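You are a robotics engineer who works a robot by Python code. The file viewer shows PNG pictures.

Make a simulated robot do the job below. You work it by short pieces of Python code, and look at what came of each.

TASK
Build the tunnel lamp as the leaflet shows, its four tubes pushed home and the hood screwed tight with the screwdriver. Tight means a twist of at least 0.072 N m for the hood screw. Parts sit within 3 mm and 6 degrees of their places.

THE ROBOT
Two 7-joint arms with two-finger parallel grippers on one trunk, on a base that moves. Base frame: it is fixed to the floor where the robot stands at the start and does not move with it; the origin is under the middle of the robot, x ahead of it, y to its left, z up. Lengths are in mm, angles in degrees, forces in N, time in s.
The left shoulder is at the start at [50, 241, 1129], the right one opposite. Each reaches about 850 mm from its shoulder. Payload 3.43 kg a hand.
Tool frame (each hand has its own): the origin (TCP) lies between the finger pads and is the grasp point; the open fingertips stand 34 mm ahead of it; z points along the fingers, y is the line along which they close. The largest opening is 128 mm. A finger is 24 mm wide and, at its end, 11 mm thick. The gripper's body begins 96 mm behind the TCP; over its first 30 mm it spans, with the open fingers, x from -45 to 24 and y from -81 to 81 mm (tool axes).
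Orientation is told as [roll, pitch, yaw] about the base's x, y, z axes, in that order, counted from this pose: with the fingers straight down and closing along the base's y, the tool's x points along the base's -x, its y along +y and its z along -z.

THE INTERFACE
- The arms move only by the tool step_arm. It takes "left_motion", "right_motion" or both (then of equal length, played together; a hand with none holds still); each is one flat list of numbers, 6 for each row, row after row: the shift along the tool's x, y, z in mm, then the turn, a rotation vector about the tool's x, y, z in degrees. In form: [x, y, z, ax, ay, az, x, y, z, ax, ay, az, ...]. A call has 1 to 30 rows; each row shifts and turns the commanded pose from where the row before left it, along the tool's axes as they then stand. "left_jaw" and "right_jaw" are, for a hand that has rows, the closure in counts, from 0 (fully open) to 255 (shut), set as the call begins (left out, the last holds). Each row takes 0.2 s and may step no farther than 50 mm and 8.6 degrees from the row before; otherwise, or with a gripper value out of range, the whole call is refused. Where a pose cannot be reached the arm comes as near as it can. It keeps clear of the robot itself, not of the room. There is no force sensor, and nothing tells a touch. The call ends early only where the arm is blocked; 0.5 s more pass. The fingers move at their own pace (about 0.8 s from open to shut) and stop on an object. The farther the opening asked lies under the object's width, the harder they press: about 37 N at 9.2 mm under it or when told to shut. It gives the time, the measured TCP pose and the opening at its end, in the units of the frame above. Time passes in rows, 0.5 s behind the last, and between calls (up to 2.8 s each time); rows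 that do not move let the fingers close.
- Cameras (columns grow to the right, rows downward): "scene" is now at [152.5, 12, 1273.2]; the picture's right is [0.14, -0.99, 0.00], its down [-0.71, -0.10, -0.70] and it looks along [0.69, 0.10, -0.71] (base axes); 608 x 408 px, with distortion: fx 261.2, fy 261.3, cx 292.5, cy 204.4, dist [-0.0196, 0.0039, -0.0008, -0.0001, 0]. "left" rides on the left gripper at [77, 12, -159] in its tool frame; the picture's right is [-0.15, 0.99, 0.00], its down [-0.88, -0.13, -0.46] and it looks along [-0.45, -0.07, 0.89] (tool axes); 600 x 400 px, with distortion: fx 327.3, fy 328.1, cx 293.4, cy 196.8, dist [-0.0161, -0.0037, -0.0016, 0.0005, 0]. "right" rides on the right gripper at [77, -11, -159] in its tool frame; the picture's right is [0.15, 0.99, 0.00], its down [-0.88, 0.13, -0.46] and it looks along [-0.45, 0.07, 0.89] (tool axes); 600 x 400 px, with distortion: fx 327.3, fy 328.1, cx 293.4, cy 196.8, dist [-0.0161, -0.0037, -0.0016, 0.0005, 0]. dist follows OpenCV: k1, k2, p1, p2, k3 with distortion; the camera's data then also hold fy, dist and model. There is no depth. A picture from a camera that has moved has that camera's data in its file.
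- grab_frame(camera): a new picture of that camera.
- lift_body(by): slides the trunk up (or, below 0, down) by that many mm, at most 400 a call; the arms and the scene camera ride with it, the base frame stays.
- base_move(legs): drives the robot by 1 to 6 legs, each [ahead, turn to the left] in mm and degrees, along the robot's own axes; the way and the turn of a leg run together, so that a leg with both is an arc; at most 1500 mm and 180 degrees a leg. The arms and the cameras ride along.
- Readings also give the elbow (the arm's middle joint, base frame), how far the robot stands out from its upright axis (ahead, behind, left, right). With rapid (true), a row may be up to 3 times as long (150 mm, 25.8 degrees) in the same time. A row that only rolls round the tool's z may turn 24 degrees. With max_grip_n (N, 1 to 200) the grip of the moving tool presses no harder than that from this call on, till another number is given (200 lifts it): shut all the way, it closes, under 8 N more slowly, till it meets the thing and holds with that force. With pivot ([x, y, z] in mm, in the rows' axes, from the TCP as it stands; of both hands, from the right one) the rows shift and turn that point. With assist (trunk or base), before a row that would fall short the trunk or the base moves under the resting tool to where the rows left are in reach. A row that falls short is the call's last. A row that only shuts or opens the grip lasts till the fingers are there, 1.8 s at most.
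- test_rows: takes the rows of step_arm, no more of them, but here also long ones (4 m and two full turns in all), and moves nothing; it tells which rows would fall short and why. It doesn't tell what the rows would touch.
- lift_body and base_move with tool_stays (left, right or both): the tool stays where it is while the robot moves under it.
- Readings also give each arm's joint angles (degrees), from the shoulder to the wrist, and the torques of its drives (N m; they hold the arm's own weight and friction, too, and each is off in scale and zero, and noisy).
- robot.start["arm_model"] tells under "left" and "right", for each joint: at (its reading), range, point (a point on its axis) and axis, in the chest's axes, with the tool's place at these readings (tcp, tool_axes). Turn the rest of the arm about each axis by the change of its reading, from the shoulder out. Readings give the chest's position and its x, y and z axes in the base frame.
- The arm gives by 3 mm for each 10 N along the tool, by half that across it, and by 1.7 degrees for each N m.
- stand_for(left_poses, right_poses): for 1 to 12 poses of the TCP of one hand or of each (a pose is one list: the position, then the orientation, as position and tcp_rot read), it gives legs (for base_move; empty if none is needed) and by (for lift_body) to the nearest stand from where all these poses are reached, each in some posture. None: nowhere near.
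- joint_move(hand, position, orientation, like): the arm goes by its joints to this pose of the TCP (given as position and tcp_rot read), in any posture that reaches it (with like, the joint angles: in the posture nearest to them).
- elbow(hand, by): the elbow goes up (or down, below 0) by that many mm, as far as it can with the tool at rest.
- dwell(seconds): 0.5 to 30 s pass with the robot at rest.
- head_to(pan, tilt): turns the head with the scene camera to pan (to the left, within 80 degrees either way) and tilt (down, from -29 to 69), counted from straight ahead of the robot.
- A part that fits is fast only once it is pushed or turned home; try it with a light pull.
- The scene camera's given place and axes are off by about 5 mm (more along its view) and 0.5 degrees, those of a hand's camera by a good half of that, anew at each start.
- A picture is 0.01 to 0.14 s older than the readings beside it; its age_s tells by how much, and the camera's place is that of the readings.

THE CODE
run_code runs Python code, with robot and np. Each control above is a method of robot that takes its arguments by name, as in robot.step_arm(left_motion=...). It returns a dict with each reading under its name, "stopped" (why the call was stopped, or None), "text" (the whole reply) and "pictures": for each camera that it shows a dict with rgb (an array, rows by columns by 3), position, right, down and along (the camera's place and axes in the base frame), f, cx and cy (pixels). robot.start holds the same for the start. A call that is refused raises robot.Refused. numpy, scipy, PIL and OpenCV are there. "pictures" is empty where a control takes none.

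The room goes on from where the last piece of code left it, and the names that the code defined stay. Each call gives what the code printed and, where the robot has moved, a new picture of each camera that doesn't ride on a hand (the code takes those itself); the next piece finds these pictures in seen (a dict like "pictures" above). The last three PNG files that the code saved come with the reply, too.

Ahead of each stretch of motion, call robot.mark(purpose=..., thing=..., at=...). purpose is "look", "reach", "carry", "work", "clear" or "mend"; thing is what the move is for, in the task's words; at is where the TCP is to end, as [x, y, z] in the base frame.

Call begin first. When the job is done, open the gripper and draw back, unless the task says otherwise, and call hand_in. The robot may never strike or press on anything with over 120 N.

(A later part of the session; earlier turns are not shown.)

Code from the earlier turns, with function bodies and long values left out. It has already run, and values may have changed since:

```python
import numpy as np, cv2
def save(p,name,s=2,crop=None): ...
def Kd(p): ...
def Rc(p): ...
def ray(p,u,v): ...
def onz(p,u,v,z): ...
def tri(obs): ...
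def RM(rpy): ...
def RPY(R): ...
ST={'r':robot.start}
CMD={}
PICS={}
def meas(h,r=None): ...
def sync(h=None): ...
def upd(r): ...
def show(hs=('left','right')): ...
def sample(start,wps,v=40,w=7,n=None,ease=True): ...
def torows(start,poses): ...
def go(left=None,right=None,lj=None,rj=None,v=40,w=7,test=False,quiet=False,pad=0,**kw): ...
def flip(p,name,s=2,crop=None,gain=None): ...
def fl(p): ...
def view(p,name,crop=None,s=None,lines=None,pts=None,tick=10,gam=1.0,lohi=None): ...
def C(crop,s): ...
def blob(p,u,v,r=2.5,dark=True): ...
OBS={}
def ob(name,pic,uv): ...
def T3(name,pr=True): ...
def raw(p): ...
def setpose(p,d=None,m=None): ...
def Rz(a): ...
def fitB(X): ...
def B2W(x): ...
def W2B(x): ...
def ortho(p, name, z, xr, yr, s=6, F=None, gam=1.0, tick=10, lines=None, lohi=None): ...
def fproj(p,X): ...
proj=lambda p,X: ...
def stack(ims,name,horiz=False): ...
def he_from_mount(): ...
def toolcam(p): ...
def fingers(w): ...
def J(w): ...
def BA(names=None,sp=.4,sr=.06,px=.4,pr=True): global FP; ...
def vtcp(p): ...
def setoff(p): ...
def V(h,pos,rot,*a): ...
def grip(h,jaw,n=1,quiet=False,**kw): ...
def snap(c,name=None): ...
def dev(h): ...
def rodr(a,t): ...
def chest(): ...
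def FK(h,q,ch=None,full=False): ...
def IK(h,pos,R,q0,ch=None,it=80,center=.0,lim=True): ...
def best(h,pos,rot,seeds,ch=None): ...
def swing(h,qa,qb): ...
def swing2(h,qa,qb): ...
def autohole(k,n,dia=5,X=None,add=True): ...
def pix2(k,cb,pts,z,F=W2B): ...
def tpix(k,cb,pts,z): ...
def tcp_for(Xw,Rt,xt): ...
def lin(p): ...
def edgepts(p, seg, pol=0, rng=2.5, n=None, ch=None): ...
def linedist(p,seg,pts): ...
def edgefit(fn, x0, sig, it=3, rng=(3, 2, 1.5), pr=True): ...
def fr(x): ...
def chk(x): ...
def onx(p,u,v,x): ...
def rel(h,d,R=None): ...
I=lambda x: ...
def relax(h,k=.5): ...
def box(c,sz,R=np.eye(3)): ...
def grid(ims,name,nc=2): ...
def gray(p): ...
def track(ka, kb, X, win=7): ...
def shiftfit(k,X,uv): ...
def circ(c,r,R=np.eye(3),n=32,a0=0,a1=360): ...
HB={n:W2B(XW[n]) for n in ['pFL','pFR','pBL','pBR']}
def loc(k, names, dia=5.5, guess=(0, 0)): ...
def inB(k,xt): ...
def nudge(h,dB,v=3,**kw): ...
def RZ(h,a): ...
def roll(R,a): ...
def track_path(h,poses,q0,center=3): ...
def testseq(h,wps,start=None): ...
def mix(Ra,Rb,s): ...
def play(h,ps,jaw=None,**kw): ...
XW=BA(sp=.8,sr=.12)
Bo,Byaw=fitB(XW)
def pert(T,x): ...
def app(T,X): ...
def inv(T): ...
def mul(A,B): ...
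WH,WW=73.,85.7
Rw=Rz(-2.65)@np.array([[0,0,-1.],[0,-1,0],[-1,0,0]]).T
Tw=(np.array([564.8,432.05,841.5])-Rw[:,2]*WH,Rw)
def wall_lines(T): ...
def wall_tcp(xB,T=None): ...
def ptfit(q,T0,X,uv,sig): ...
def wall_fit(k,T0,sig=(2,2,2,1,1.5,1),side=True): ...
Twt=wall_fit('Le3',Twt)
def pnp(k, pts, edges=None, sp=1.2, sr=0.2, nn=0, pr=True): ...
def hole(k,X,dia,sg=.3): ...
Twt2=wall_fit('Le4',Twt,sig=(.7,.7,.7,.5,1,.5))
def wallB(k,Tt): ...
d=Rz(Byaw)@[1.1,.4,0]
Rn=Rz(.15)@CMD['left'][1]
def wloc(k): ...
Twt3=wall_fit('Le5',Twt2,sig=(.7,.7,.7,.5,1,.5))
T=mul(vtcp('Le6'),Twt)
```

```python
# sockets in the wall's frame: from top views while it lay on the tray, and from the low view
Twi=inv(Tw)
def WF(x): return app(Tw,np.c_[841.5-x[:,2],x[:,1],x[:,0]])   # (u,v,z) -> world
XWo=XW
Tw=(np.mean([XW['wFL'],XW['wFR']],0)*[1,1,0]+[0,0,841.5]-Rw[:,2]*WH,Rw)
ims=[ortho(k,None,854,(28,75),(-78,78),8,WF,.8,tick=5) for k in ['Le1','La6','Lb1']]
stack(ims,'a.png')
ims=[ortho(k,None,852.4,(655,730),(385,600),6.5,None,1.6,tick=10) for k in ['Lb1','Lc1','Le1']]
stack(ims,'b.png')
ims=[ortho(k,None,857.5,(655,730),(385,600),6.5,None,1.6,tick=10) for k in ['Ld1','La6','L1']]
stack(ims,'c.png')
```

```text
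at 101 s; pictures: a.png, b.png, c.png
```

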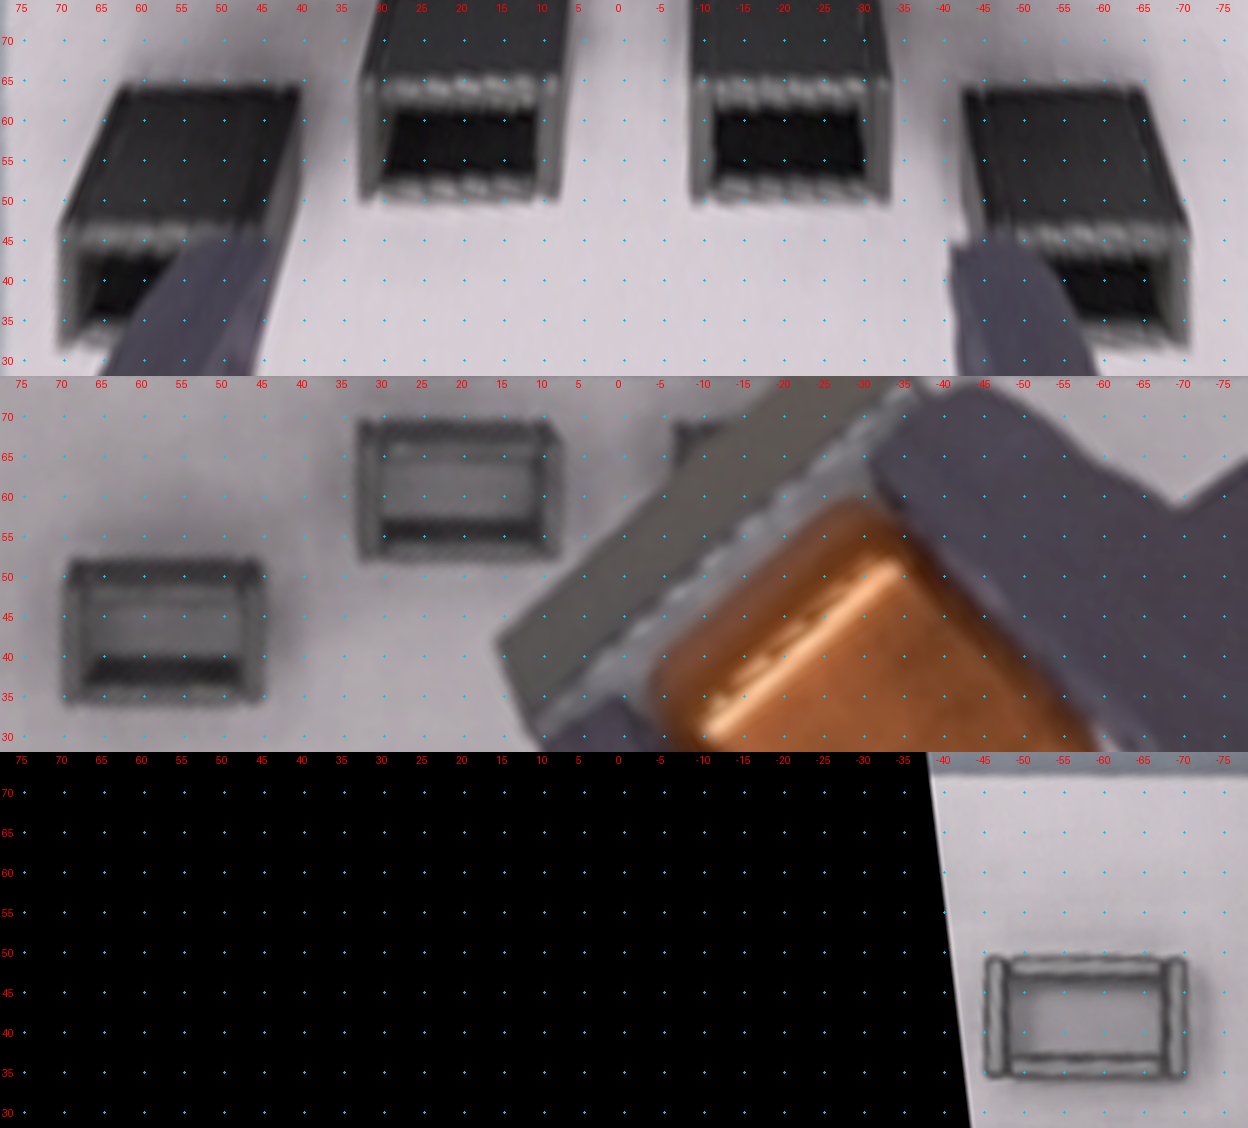

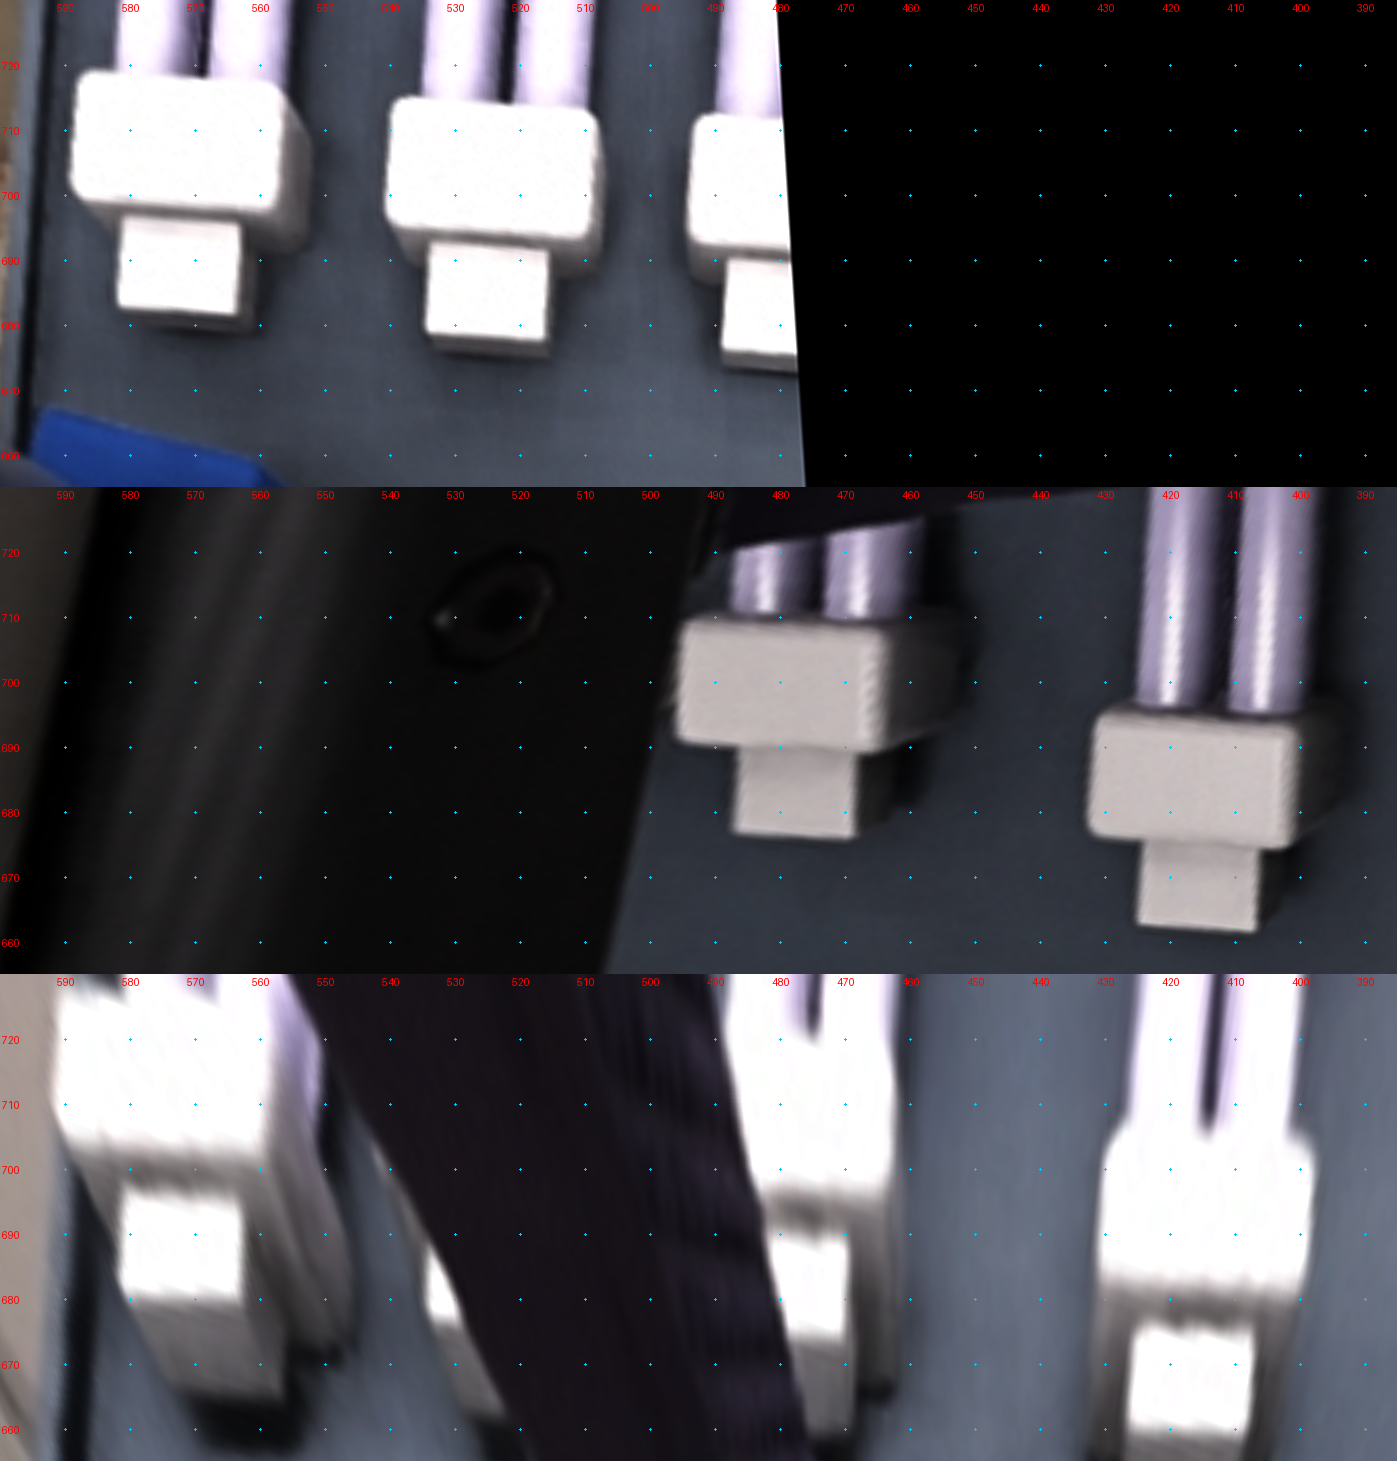

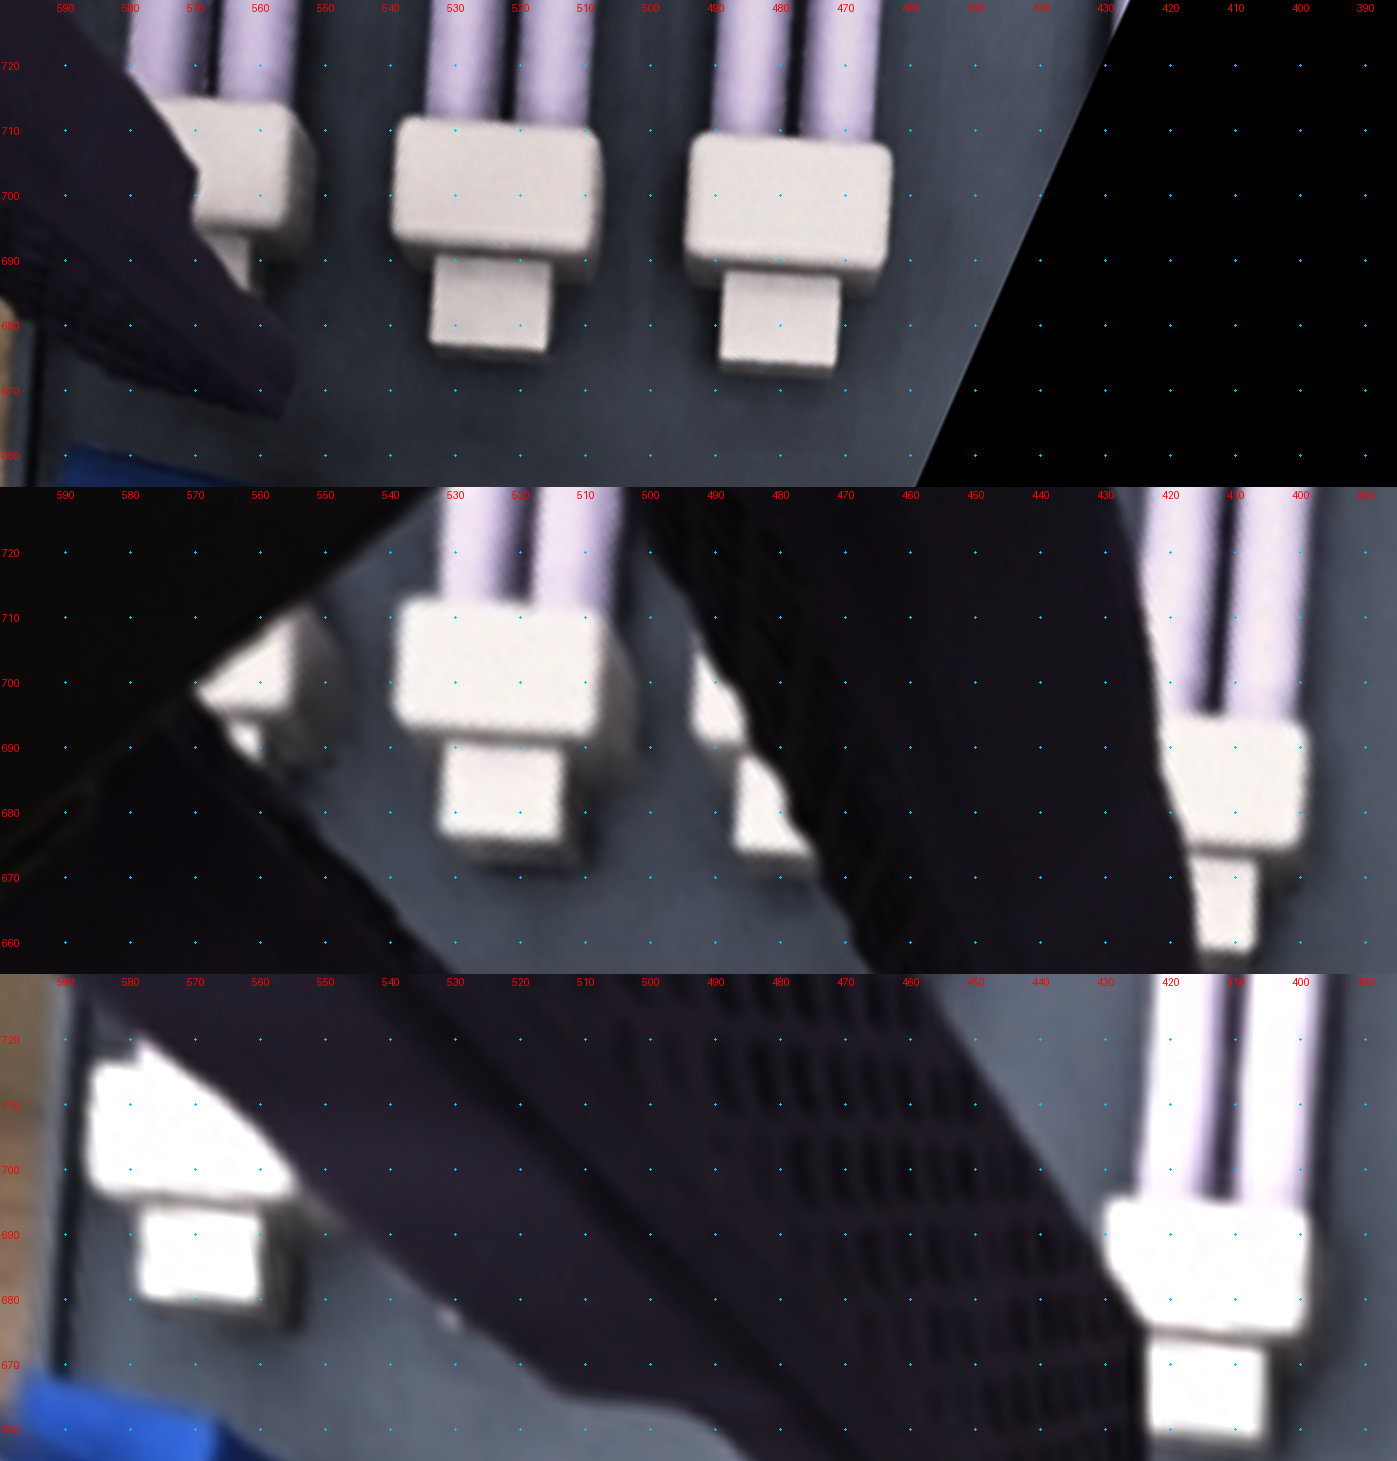

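```python
TUBE={1:(681,571.8),2:(677,524.8),3:(675.3,479),4:(661,415.8)}; tyaw=-2.5
def tube_grip(i,z=877): return np.array([*TUBE[i],0])+Rz(tyaw)@[48,0,0]+[0,0,z]
robot.mark(purpose='clear',thing='socket wall',at=list(CMD['left'][0]+[-25,5,70]))
go(left=[rel('left',[0,0,8])],lj=J(75),v=8,pad=1,quiet=True)
p0,Rq=CMD['left']; Rg=RM([0,0,180+tyaw]); relax('left',0); g=tube_grip(4)
go(left=[(p0-12*Rq[:,2]+[0,0,8],Rq,15),(p0-25*Rq[:,2]+[0,10,55],Rq)],quiet=True)
robot.mark(purpose='reach',thing='first tube',at=list(g))
W=dict(left=[([690,250,1000],mix(Rq,Rg,.6)),V('left',g+[0,-10,75],Rg),V('left',g+[0,0,45],Rg,25),V('left',g+[0,0,20],Rg,12)])
go(**W,test=True); go(**W,lj=J(32),v=45)
p=snap('left','Lf1'); setoff(p); view(p,'a.png',(100,110,500,400))
view(snap('scene','S9'),'b.png',(205,170,365,325))
```

```text
14 every row is in reach
left pos [710.5 413.6 897.4] rot [ -0.2   0.1 177.1] w 32.1 | meas-cmd [ 1.8 -1.1  0.4] [ 0.2 -0.1 -0.4] 
   q [86.0, 59.9, -84.0, 80.5, -92.5, 92.1, 17.5] tau [10.55, 1.31, 6.62, 1.04, -0.04, -0.07, 0.08]
t 106.9 stopped None chest [198.4, 1.5, 1132.9]
vis [710.5 413.9 897. ] [-0.07, 0.08, 177.03] cmd-vis [-1.9  0.8 -0. ] [-0.06, 0.09, 0.47]
a.png crop (100, 110) scale 3.448
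b.png crop (205, 170) scale 6.452
at 107 s; pictures: scene, a.png, b.png
```

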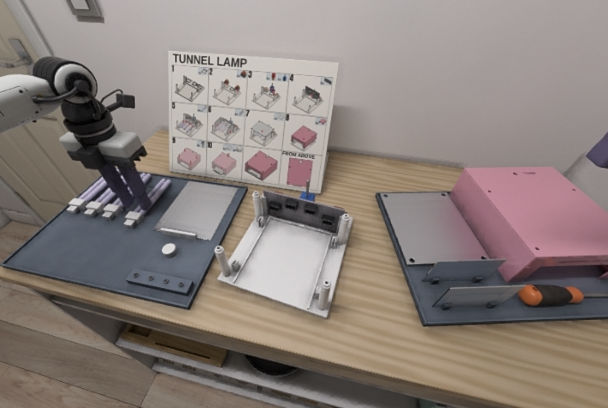

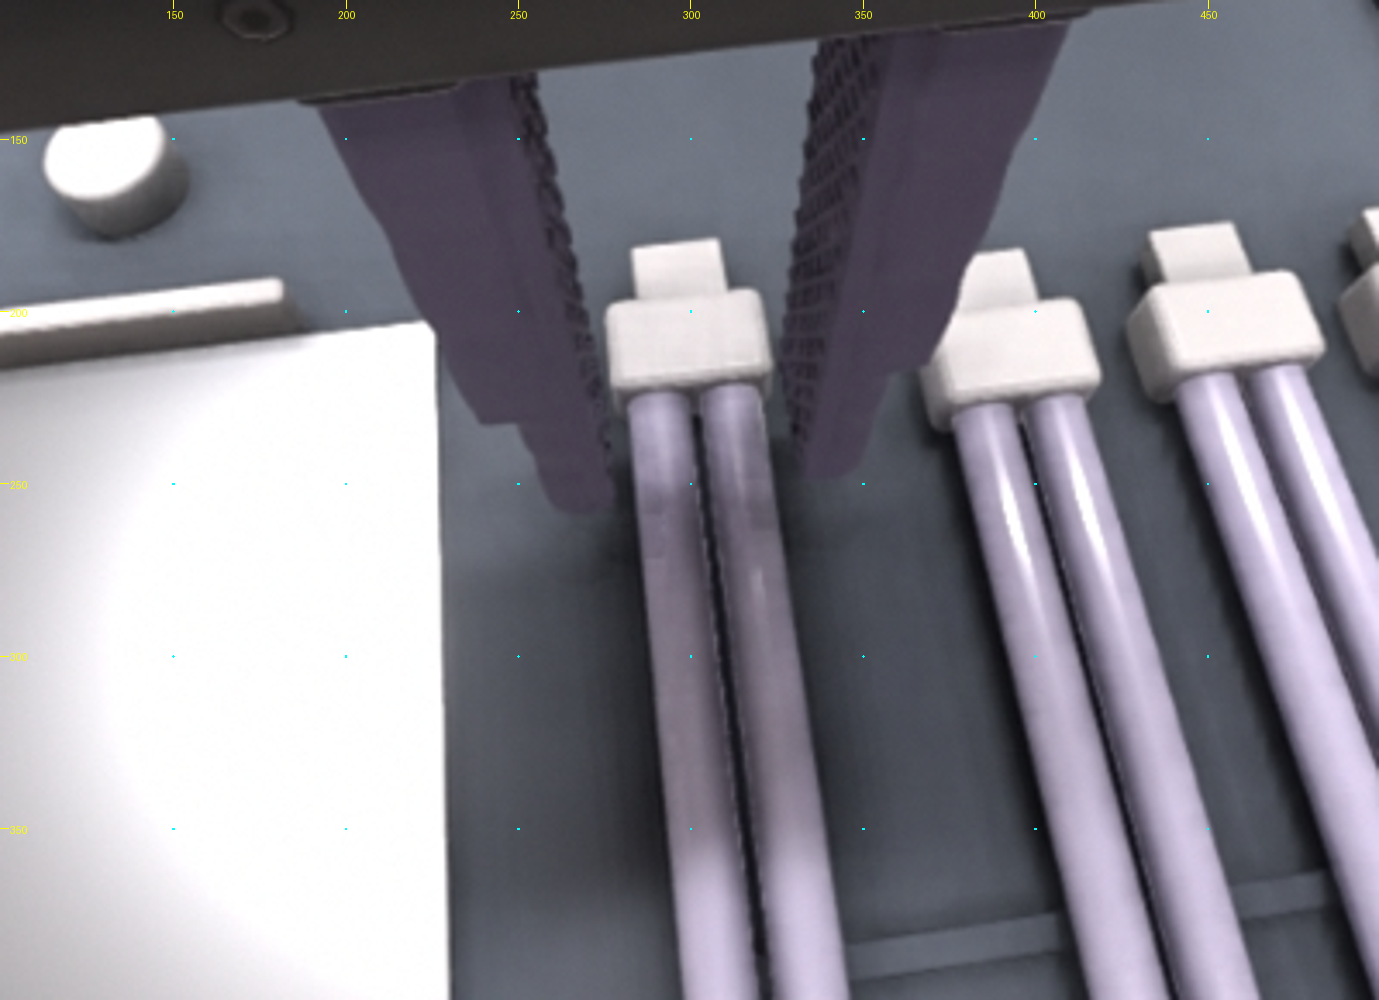

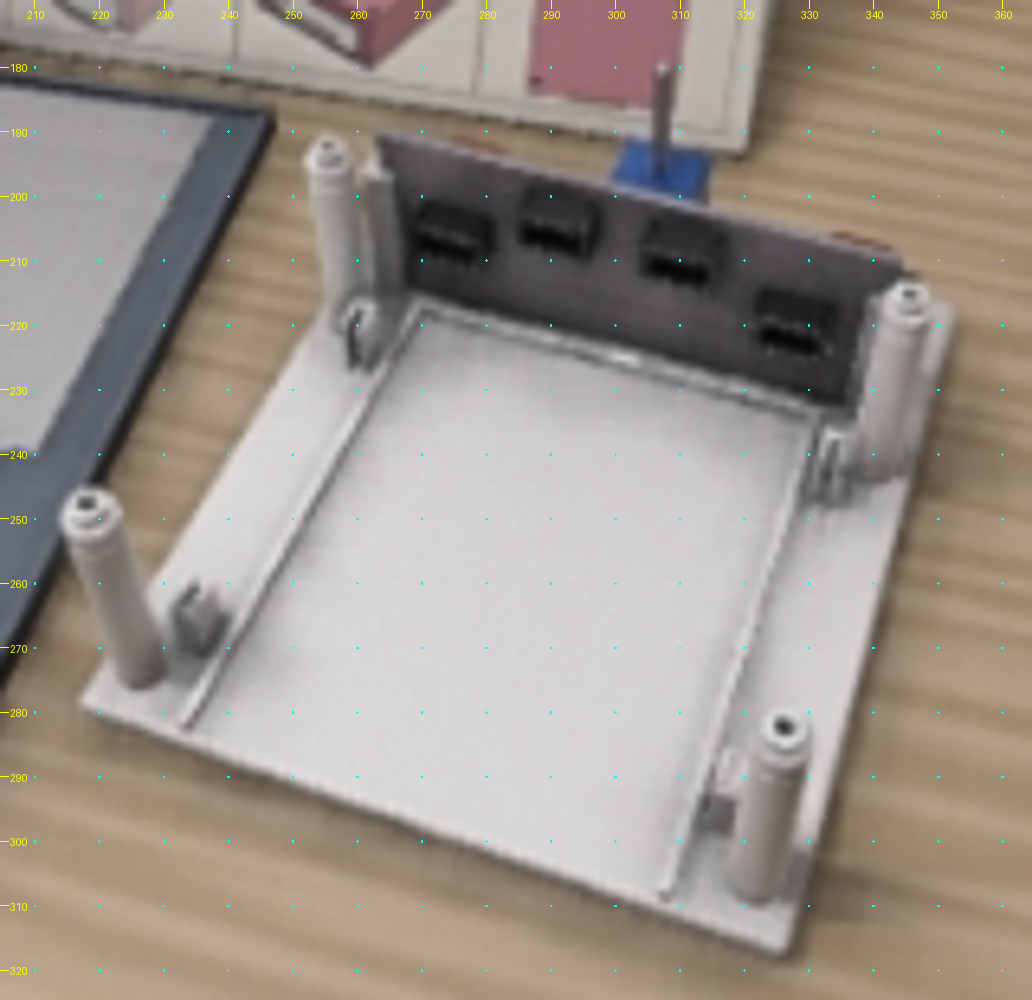

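```python
def cyl_sil(p,A,B,r,side):
    A=np.array(A,float);B=np.array(B,float); d=(B-A)/np.linalg.norm(B-A); v=p['position']-A; v-=d*(v@d); D=np.linalg.norm(v); v/=D
    w=np.cross(d,v); o=r*(r/D*v+side*np.sqrt(1-(r/D)**2)*w); return np.array([A+o,B+o])
TG=dict(gy=7.,gr=5.7,pw=9.1,pz=4.15,cw=15.65)
def tube_edges(q,T,G=TG,grip=False):
    E=[(q,app(T,[[0,7,G['pz']],[0,-7,G['pz']]]),1),(q,app(T,[[-9,G['pw'],G['pz']],[-1.5,G['pw'],G['pz']]]),1),(q,app(T,[[-1.5,-G['pw'],G['pz']],[-9,-G['pw'],G['pz']]]),1)]
    for s in (1,-1):
        for a,b in ((-70,-100),(-100,-130)):
            sg=cyl_sil(q,app(T,[a,s*G['gy'],0]),app(T,[b,s*G['gy'],0]),G['gr'],s); E.append((q,sg,-s))
    return E
def tube_lines(T): return [app(T,[[-14,9.1,4.15],[0,9.1,4.15],[0,-9.1,4.15],[-14,-9.1,4.15]]),app(T,[[-14,15.65,9],[-14,-15.65,9],[-34,-15.65,9],[-34,15.65,9],[-14,15.65,9]])]+[app(T,[[-34,s*12.7,0],[-150,s*12.7,0]]) for s in (1,-1)]
def tube_world(k,i):
    T0=(np.array([*TUBE[i],848.7]),Rz(180+tyaw)); p=PICS[k]
    mk=lambda x:(T0[0]+[x[0],x[1],0],Rz(x[2])@T0[1])
    x=edgefit(lambda x:tube_edges(p,mk(x),dict(TG,gr=TG['gr']+x[3],pw=TG['pw']+x[4])),np.zeros(5),[3,3,2,.5,.5],rng=(4,2,1.5)); return mk(x)
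Tt=tube_world('Lf1',4); print(Tt[0],np.degrees(np.arctan2(Tt[1][1,0],Tt[1][0,0])))
view('Lf1','a.png',(240,160,380,400),None,tube_lines(Tt))
t,R=vtcp('Lf1'); print('grip target minus tcp',app(Tt,[-48,0,28.3])-t)
```

```text
fit [3.16, 1.71, -1.85, 0.33, 0.11] sd [0.13, 0.09, 0.06, 0.04, 0.09]
 res [-0.0, 0.0, 0.0, 0.0, -0.0, 0.0, 0.0]
[664.2 417.5 848.7] 175.65286837088073
a.png crop (240, 160) scale 4.167
grip target minus tcp [  1.5  -0.1 -20. ]
at 107 s; pictures: a.png
```

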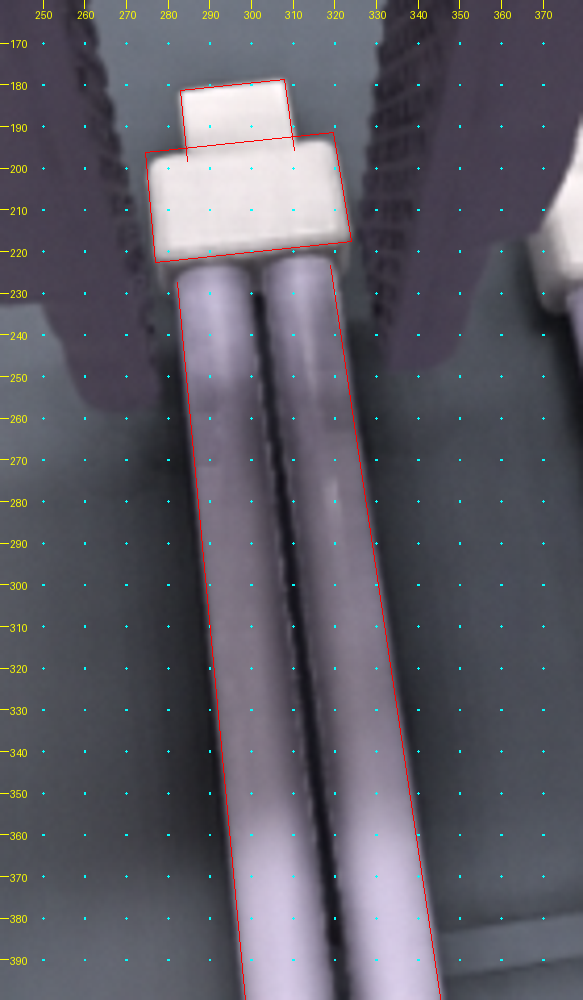

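```python
cb=C((100,110),3.448); cd=C((100,120),3.5)
ob('trFL2','Lf1',cb(435,322)); ob('t4p1','Lf1',cb(630,247)); ob('t4p0','Lf1',cb(719,237)); ob('t4p0','Lc1',cd(104,391)); ob('t4p1','Lc1',cd(108,476)); ob('t4p0','Le1',C((110,145),6)(1112,392))
ob('t2p1','Lf1',cb(1146,229)); ob('t2p0','Lf1',cb(1232,220)); ob('t2p1','Ld1',cd(985,616)); ob('t2p0','Ld1',cd(946,526)); ob('t2p1','Lb1',cd(1196,738)); ob('t2p0','Lb1',cd(1193,628))
ob('t3p0','Lf1',cb(1024,247)); ob('t3p0','Ld1',cd(1048,753)); ob('t3p0','Lc1',cd(136,135)); ob('t3p0','Lb1',cd(1207,901))
for k in ['Le4','Le5','Le6']:
    setpose(PICS[k])
    for n in ['mFL','mBL','mBR']:
        u,v=proj(PICS[k],XW[n])[0]
        if 10<u<590 and 165<v<390: print(k,n,autohole(k,n,9))
    print(k,autohole(k,'pBR',5.5))
print(autohole('Le5','pBL',5.5),autohole('Le6','pBL',5.5))
for k in ['Lc4','Lc5']: setpose(PICS[k]); ob('pBR',k,hole(k,XW['pBR'],5.5)[1])
XW=BA(sp=.8,sr=.15); Bo,Byaw=fitB(XW); HB={n:W2B(XW[n]) for n in HB}; print(HB)
for n in XW:
    if 'Lf1' in OBS[n]: T3(n)
Tt=tube_world('Lf1',4); print(Tt[0],np.degrees(np.arctan2(Tt[1][1,0],Tt[1][0,0]))); setoff('Lf1')
t,R=vtcp('Lf1'); print('grip target minus tcp',app(Tt,[-48,0,28.3])-t)
```

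```text
Le4 mFL [-0.8 -0.5]
Le4 mBL [-1.3 -0.2]
Le4 mBR [-0.5 -1.4]
Le4 [-0.7  0.2]
Le5 mFL [-0.  -0.1]
Le5 mBL [-0.5 -0.2]
Le5 mBR [ 0.7 -1.6]
Le5 [0.2 0.8]
Le6 mBL [-2.8  2.1]
Le6 [-2.9  2.7]
[-0.9  1.1] [-1.5  2.2]
scene [-2.53, -0.7, -3.59, 0.31, 0.5, 0.25] [1.14, 1.37, 1.1, 0.18, 0.16, 0.15]
left [2.77, -1.91, 0.38, 0.08, -0.24, -0.08] [0.33, 0.43, 0.66, 0.09, 0.07, 0.06]
right [0.2, -0.44, 2.98, 0.08, 0.04, -0.04] [0.73, 0.79, 0.81, 0.16, 0.14, 0.08]
cost 70.3 267 FP [ 1.2 33.9 11.7] HE [  75.5    8.3 -159.1] [  75.5  -11.5 -155.9]
{'L1': [-0.81, 0.15, 0.21, -0.01, 0.08, 0.07], 'La1': [0.31, -0.52, 0.34, 0.03, 0.15, 0.05], 'La3': [0.03, -0.09, -0.35, -0.01, -0.08, -0.03], 'La5': [0.23, -0.02, 0.0, -0.01, 0.09, 0.01], 'La6': [-0.25, -0.07, 0.38, -0.02, -0.09, 0.03], 'La7': [-0.24, -0.29, -0.6, -0.03, 0.07, -0.08], 'La8': [0.24, -0.33, 0.1, -0.03, -0.02, 0.0], 'Lb1': [0.31, -0.28, -0.0, -0.05, -0.03, 0.04], 'Lb3': [0.13, 0.08, 0.02, 0.01, -0.01, 0.0], 'Lc1': [-0.01, 0.14, 0.06, 0.06, 0.05, -0.12], 'Lc4': [-1.15, -0.32, 0.26, -0.03, 0.11, 0.02], 'Lc5': [0.73, 0.22, -0.19, 0.02, -0.07, -0.02], 'Ld1': [0.23, 0.72, 0.07, 0.11, -0.03, -0.03], 'Le1': [0.21, -0.13, -0.27, -0.08, -0.03, -0.04], 'Le4': [0.17, 0.1, 0.2, -0.02, -0.04, 0.09], 'Le5': [-0.42, 0.15, 0.44, -0.05, -0.06, 0.03], 'Le6': [0.24, 0.49, -0.85, 0.12, 0.04, 0.05], 'Lf1': [-0.68, -0.34, -0.04, -0.05, 0.08, 0.05], 'R1': [0.09, 0.12, 0.13, 0.02, -0.03, -0.1], 'R2b': [0.69, 0.14, 0.01, 0.09, -0.08, -0.16], 'S2': [-0.06, 0.09, 0.09, -0.02, -0.05, -0.07]}
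B [635.   65.4 924.1] -11.82 143.8468441563712 183.91749037063133
{'pFL': array([-71.9,  91.9, 924.3]), 'pFR': array([-71.9, -91.9, 923.7]), 'pBL': array([ 71.9,  92. , 924.2]), 'pBR': array([ 71.9, -92. , 924.1])}
t4p1 [660.9 407.8 851.4] {'L1': (-0.7, -0.1), 'S2': (0.6, -0.0), 'Le1': (0.3, 0.2), 'Lf1': (0.0, -0.3), 'Lc1': (-0.7, 0.1)}
trFL2 [664.7 363.8 840.3] {'Lc1': (0.3, 0.2), 'La6': (-0.0, 0.2), 'La5': (-0.1, -0.2), 'Lf1': (-0.0, -0.1)}
t4p0 [663.1 426.6 852.3] {'Lf1': (0.1, 0.1), 'Lc1': (-0.1, -0.7), 'Le1': (0.6, 0.2)}
t2p1 [678.2 516.  851.6] {'Lf1': (-0.2, 0.0), 'Ld1': (0.1, 0.4), 'Lb1': (0.2, -0.6)}
t2p0 [679.7 535.2 851.6] {'Lf1': (0.1, 0.0), 'Ld1': (-0.0, 0.1), 'Lb1': (0.0, -0.0)}
t3p0 [677.  489.4 851.1] {'Lf1': (-0.0, -0.2), 'Ld1': (0.2, -0.1), 'Lc1': (0.2, -0.0), 'Lb1': (-0.3, -0.1)}
fit [1.81, 1.26, -1.8, 0.34, 0.12] sd [0.13, 0.09, 0.06, 0.05, 0.09]
 res [-0.0, 0.0, 0.0, 0.0, -0.0, 0.0, 0.0]
[662.8 417.1 848.7] 175.6988134731136
vis [709.4 413.5 897.2] [-0.02, 0.0, 177.08] cmd-vis [-0.8  1.2 -0.2] [-0.02, 0.0, 0.42]
grip target minus tcp [  1.3  -0.1 -20.2]
at 107 s; pictures: none, as the robot has not moved
```

```python
TG.update(gr=6.,pw=9.2); TZ=847.6
robot.mark(purpose='reach',thing='first tube',at=[710.5,413.4,876])
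go(left=[(CMD['left'][0]+[1.6,-.1,-21.2],RM([0,0,175.9]))],v=8)
p=snap('left','Lf2')
if abs(dev('left')[2])<4: grip('left',255,max_grip_n=28)
p=snap('left','Lf3'); setoff(p)
def zs(k):
    p=PICS[k]; s=p['st']; ch=(np.array([199.3,0,s['chest position'][2]]),np.eye(3))
    return np.array([vtcp(k)[0][2],p['tcp'][0][2],FK(p['cam'],s[p['cam']+'_joint angles'],ch)[0][2]])
print(zs('Lf2'),zs('Lf3'))
def tube_hand(k,z,x0=(0,0,0)):
    q=toolcam(k); mk=lambda x:(np.array([-48+x[0],x[1],z]),Rz(x[2])@np.diag([-1.,1,-1]))
    x=edgefit(lambda x:tube_edges(q,mk(x),dict(TG,gr=TG['gr']+x[3],pw=TG['pw']+x[4])),np.r_[x0,0,0],[3,3,2,.5,.5],rng=(4,2,1.5)); return mk(x)
Tth=tube_hand('Lf3',np.r_[zs('Lf2'),zs('Lf3')].mean()-TZ); print(Tth[0])
view(toolcam('Lf3'),'a.png',(240,140,380,400),None,tube_lines(Tth))
```

```text
left pos [710.8 412.4 874.1] rot [ -0.1   0.1 176. ] w 32.1 | meas-cmd [ 0.5 -2.2 -1.7] [ 0.1 -0.1  0.1] 
   q [83.6, 59.4, -84.6, 80.1, -93.3, 89.3, 16.3] tau [10.66, 1.69, 6.44, 0.18, -0.05, -0.09, 0.0]
t 108.4 stopped None chest [198.4, 1.5, 1132.9]
left width 25.2 None t 109.3
vis [712.5 413.3 874.8] [-0.17, 0.07, 175.92] cmd-vis [-2.3  1.3  1. ] [-0.16, 0.08, -0.02]
[874.7 874.1 874.7] [874.8 874.  874.7]
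fit [-0.72, 0.37, -0.23, 0.15, 0.09] sd [0.12, 0.08, 0.05, 0.04, 0.08]
 res [-0.0, -0.0, -0.0, 0.1, -0.0, -0.1, 0.1]
[-48.7   0.4  26.9]
a.png crop (240, 140) scale 3.846
at 109 s; pictures: scene, a.png
```

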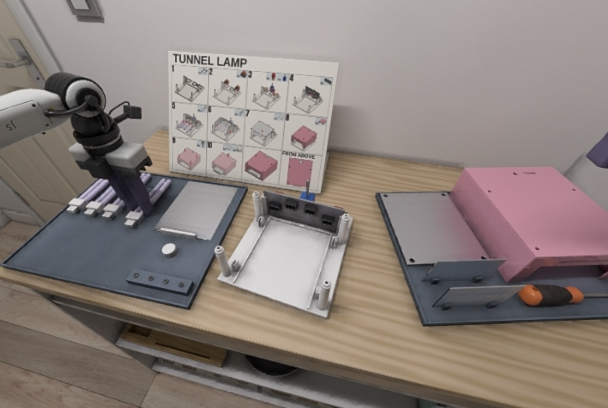

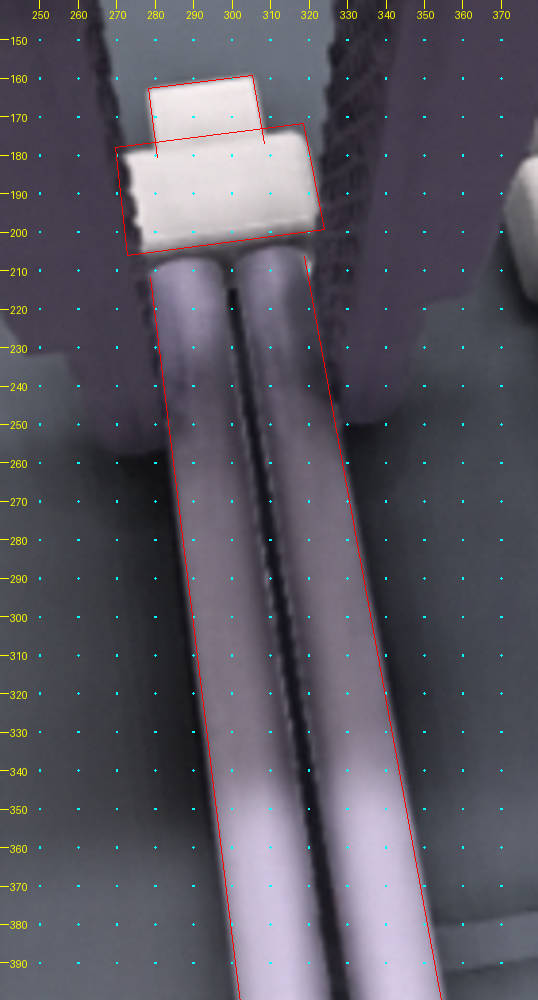

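```python
SOCK={'LO':(57.7,885.7),'LI':(20.4,903.5),'RI':(-20.4,903.5),'RO':(-57.7,885.7)}
def tube_tcp(x,s,T=None): return mul((B2W([x,*SOCK[s]]),Rz(Byaw)),inv(T or Tth))
def carry_tube(s,x=72):
    ph,Rh=tube_tcp(x,s); relax('left',0); p0=CMD['left'][0]
    mid=(p0+ph)/2
    WPS=[rel('left',[0,0,25])+(15,),(p0+[-3,-10,95],RM([0,0,170])),([mid[0],mid[1],1000],RM([0,0,85])),V('left',[ph[0]-4,ph[1]+4,990],Rh),V('left',ph+[-2,0,40],Rh,30),V('left',ph+[0,0,10],Rh,15),V('left',ph,Rh,5)]
    return WPS
robot.mark(purpose='carry',thing='first tube',at=list(tube_tcp(93,'LO')[0]))
WPS=carry_tube('LO'); go(left=WPS,test=True,v=45,w=8.3)
```

```text
32 every row is in reach
at 109 s; pictures: scene
```

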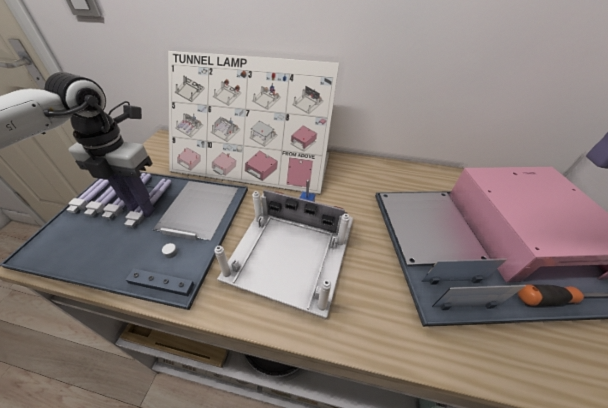

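```python
go(left=WPS,v=45,w=8.3)
p=snap('left','Lf4'); setoff(p)
def sock_lines(s,x=79):
    y,z=SOCK[s]; return [(B2W([[x,y+a,z+b] for a,b in ((w,h),(-w,h),(-w,-h),(w,-h),(w,h))]),(0,255,0)) for w,h in ((12.65,7.7),(9.8,4.8))]
T=mul(vtcp(p),Tth); print(W2B(T[0]),zs('Lf4'))
view(p,'a.png',(100,100,600,400))
view(p,'b.png',(255,125,345,200),None,tube_lines(T)+sock_lines('LO'),gam=.6)
```

```text
left pos [668.8 116.7 912.8] rot [  0.1   0.1 -12.2] w 25.2 | meas-cmd [-0.4 -1.3  0.2] [ 0.1  0.1 -0.2] 
   q [89.4, 30.2, -85.6, 95.8, -90.1, 94.2, -126.8] tau [12.26, 0.13, 6.73, -0.03, -0.01, 0.09, 0.03]
t 116.3 stopped None chest [199.7, 0.6, 1128.0]
vis [670.  115.8 913.8] [0.03, -0.17, -12.19] cmd-vis [-0.8  2.1 -1.3] [0.01, 0.17, 0.14]
[ 72.8  56.6 887.1] [913.8 912.8 912.2]
a.png crop (100, 100) scale 2.8
b.png crop (255, 125) scale 13.333
at 116 s; pictures: scene, a.png, b.png
```

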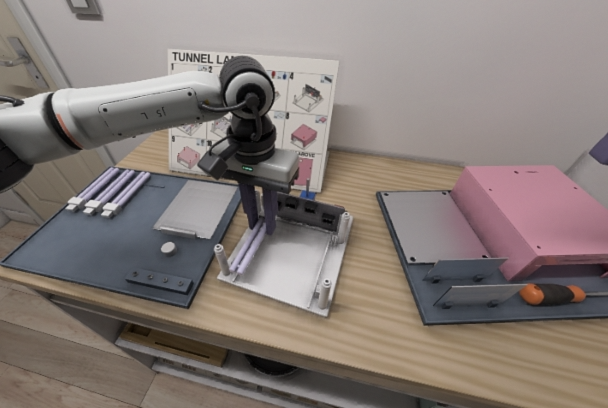

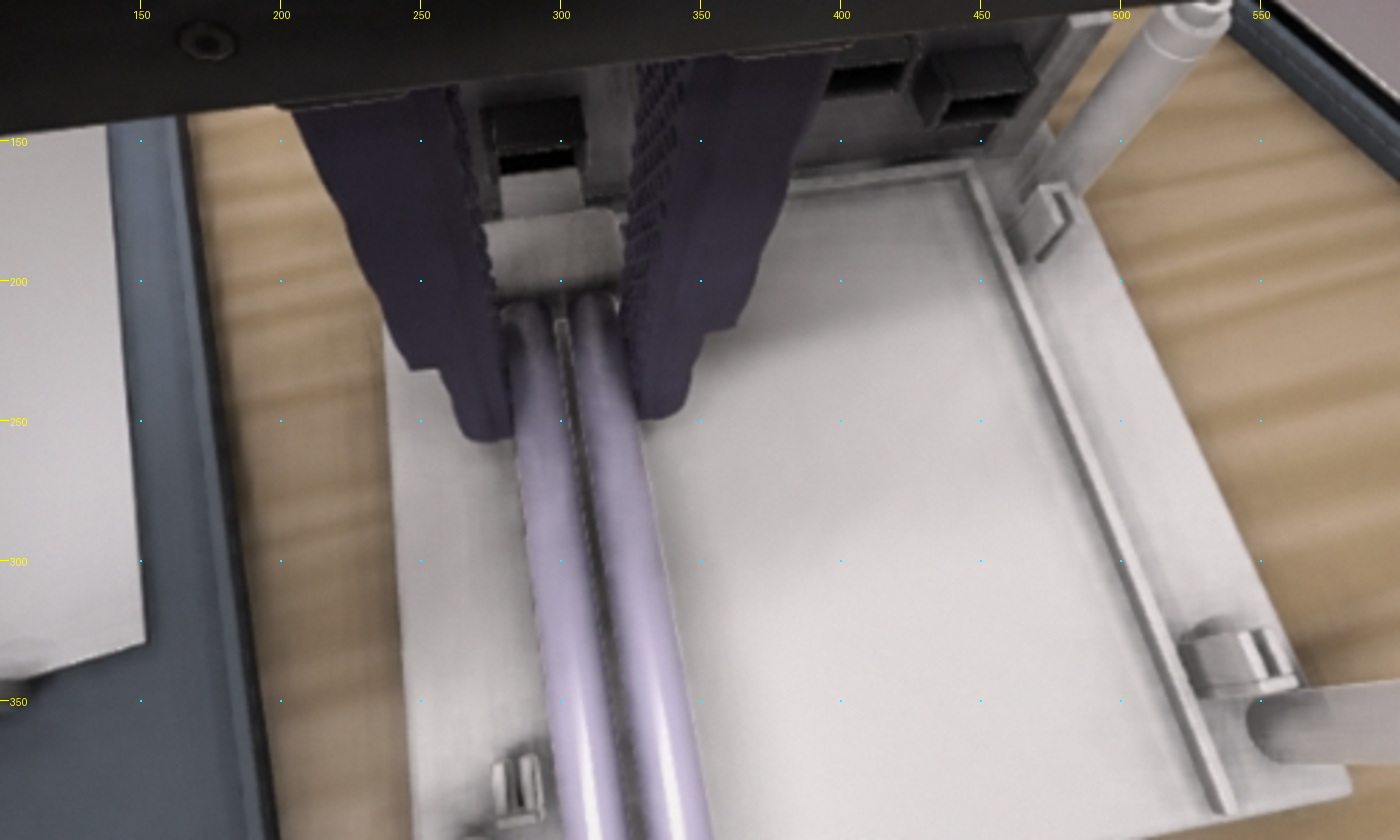

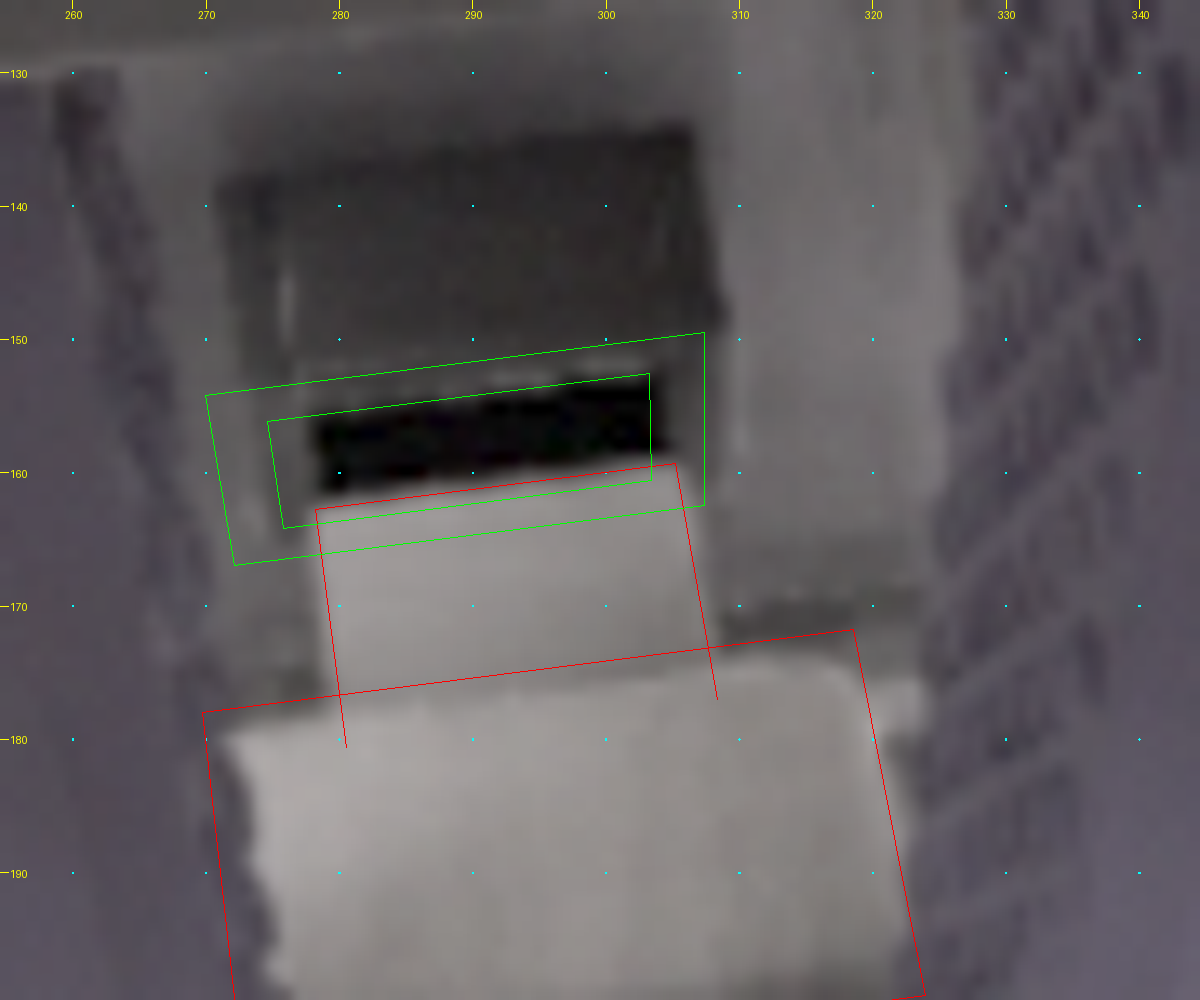

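```python
BLUE=[-.3,0,1.3]
def plate(x):
    yl,yr,xf,z=x; E=[]
    for k,a,b in (('La7',-55,50),('La1',-60,60),('La5',-55,60),('Lb3',40,60),('Lb3',112,135)): E.append((k,B2W([[b,yl,z],[a,yl,z]]),-1,BLUE))
    for k,a,b in (('La7',-45,40),('La8',40,62),('La8',100,125),('Lc4',-20,50),('Lc4',105,145)): E.append((k,B2W([[a,yr,z],[b,yr,z]]),-1,BLUE))
    for k,a,b in (('La7',-90,60),('La5',40,90)): E.append((k,B2W([[xf,b,z],[xf,a,z]]),-1,BLUE))
    return E
PL=edgefit(plate,[104,-104,-86.5,843.5],[2,2,2,1.],rng=(2.5,1.5,1.5))
view('La7','a.png',(180,140,500,400),None,[e[1] for e in plate(PL) if e[0]=='La7'])
```

```text
fit [104.58, -104.58, -87.32, 840.66] sd [0.06, 0.06, 0.09, 0.31]
 res [-0.2, 0.1, -0.0, -0.1, 0.2, -0.1, -0.0, 0.4, -0.3, 0.1, -0.2, 0.3]
a.png crop (180, 140) scale 3.846
at 116 s; pictures: a.png
```

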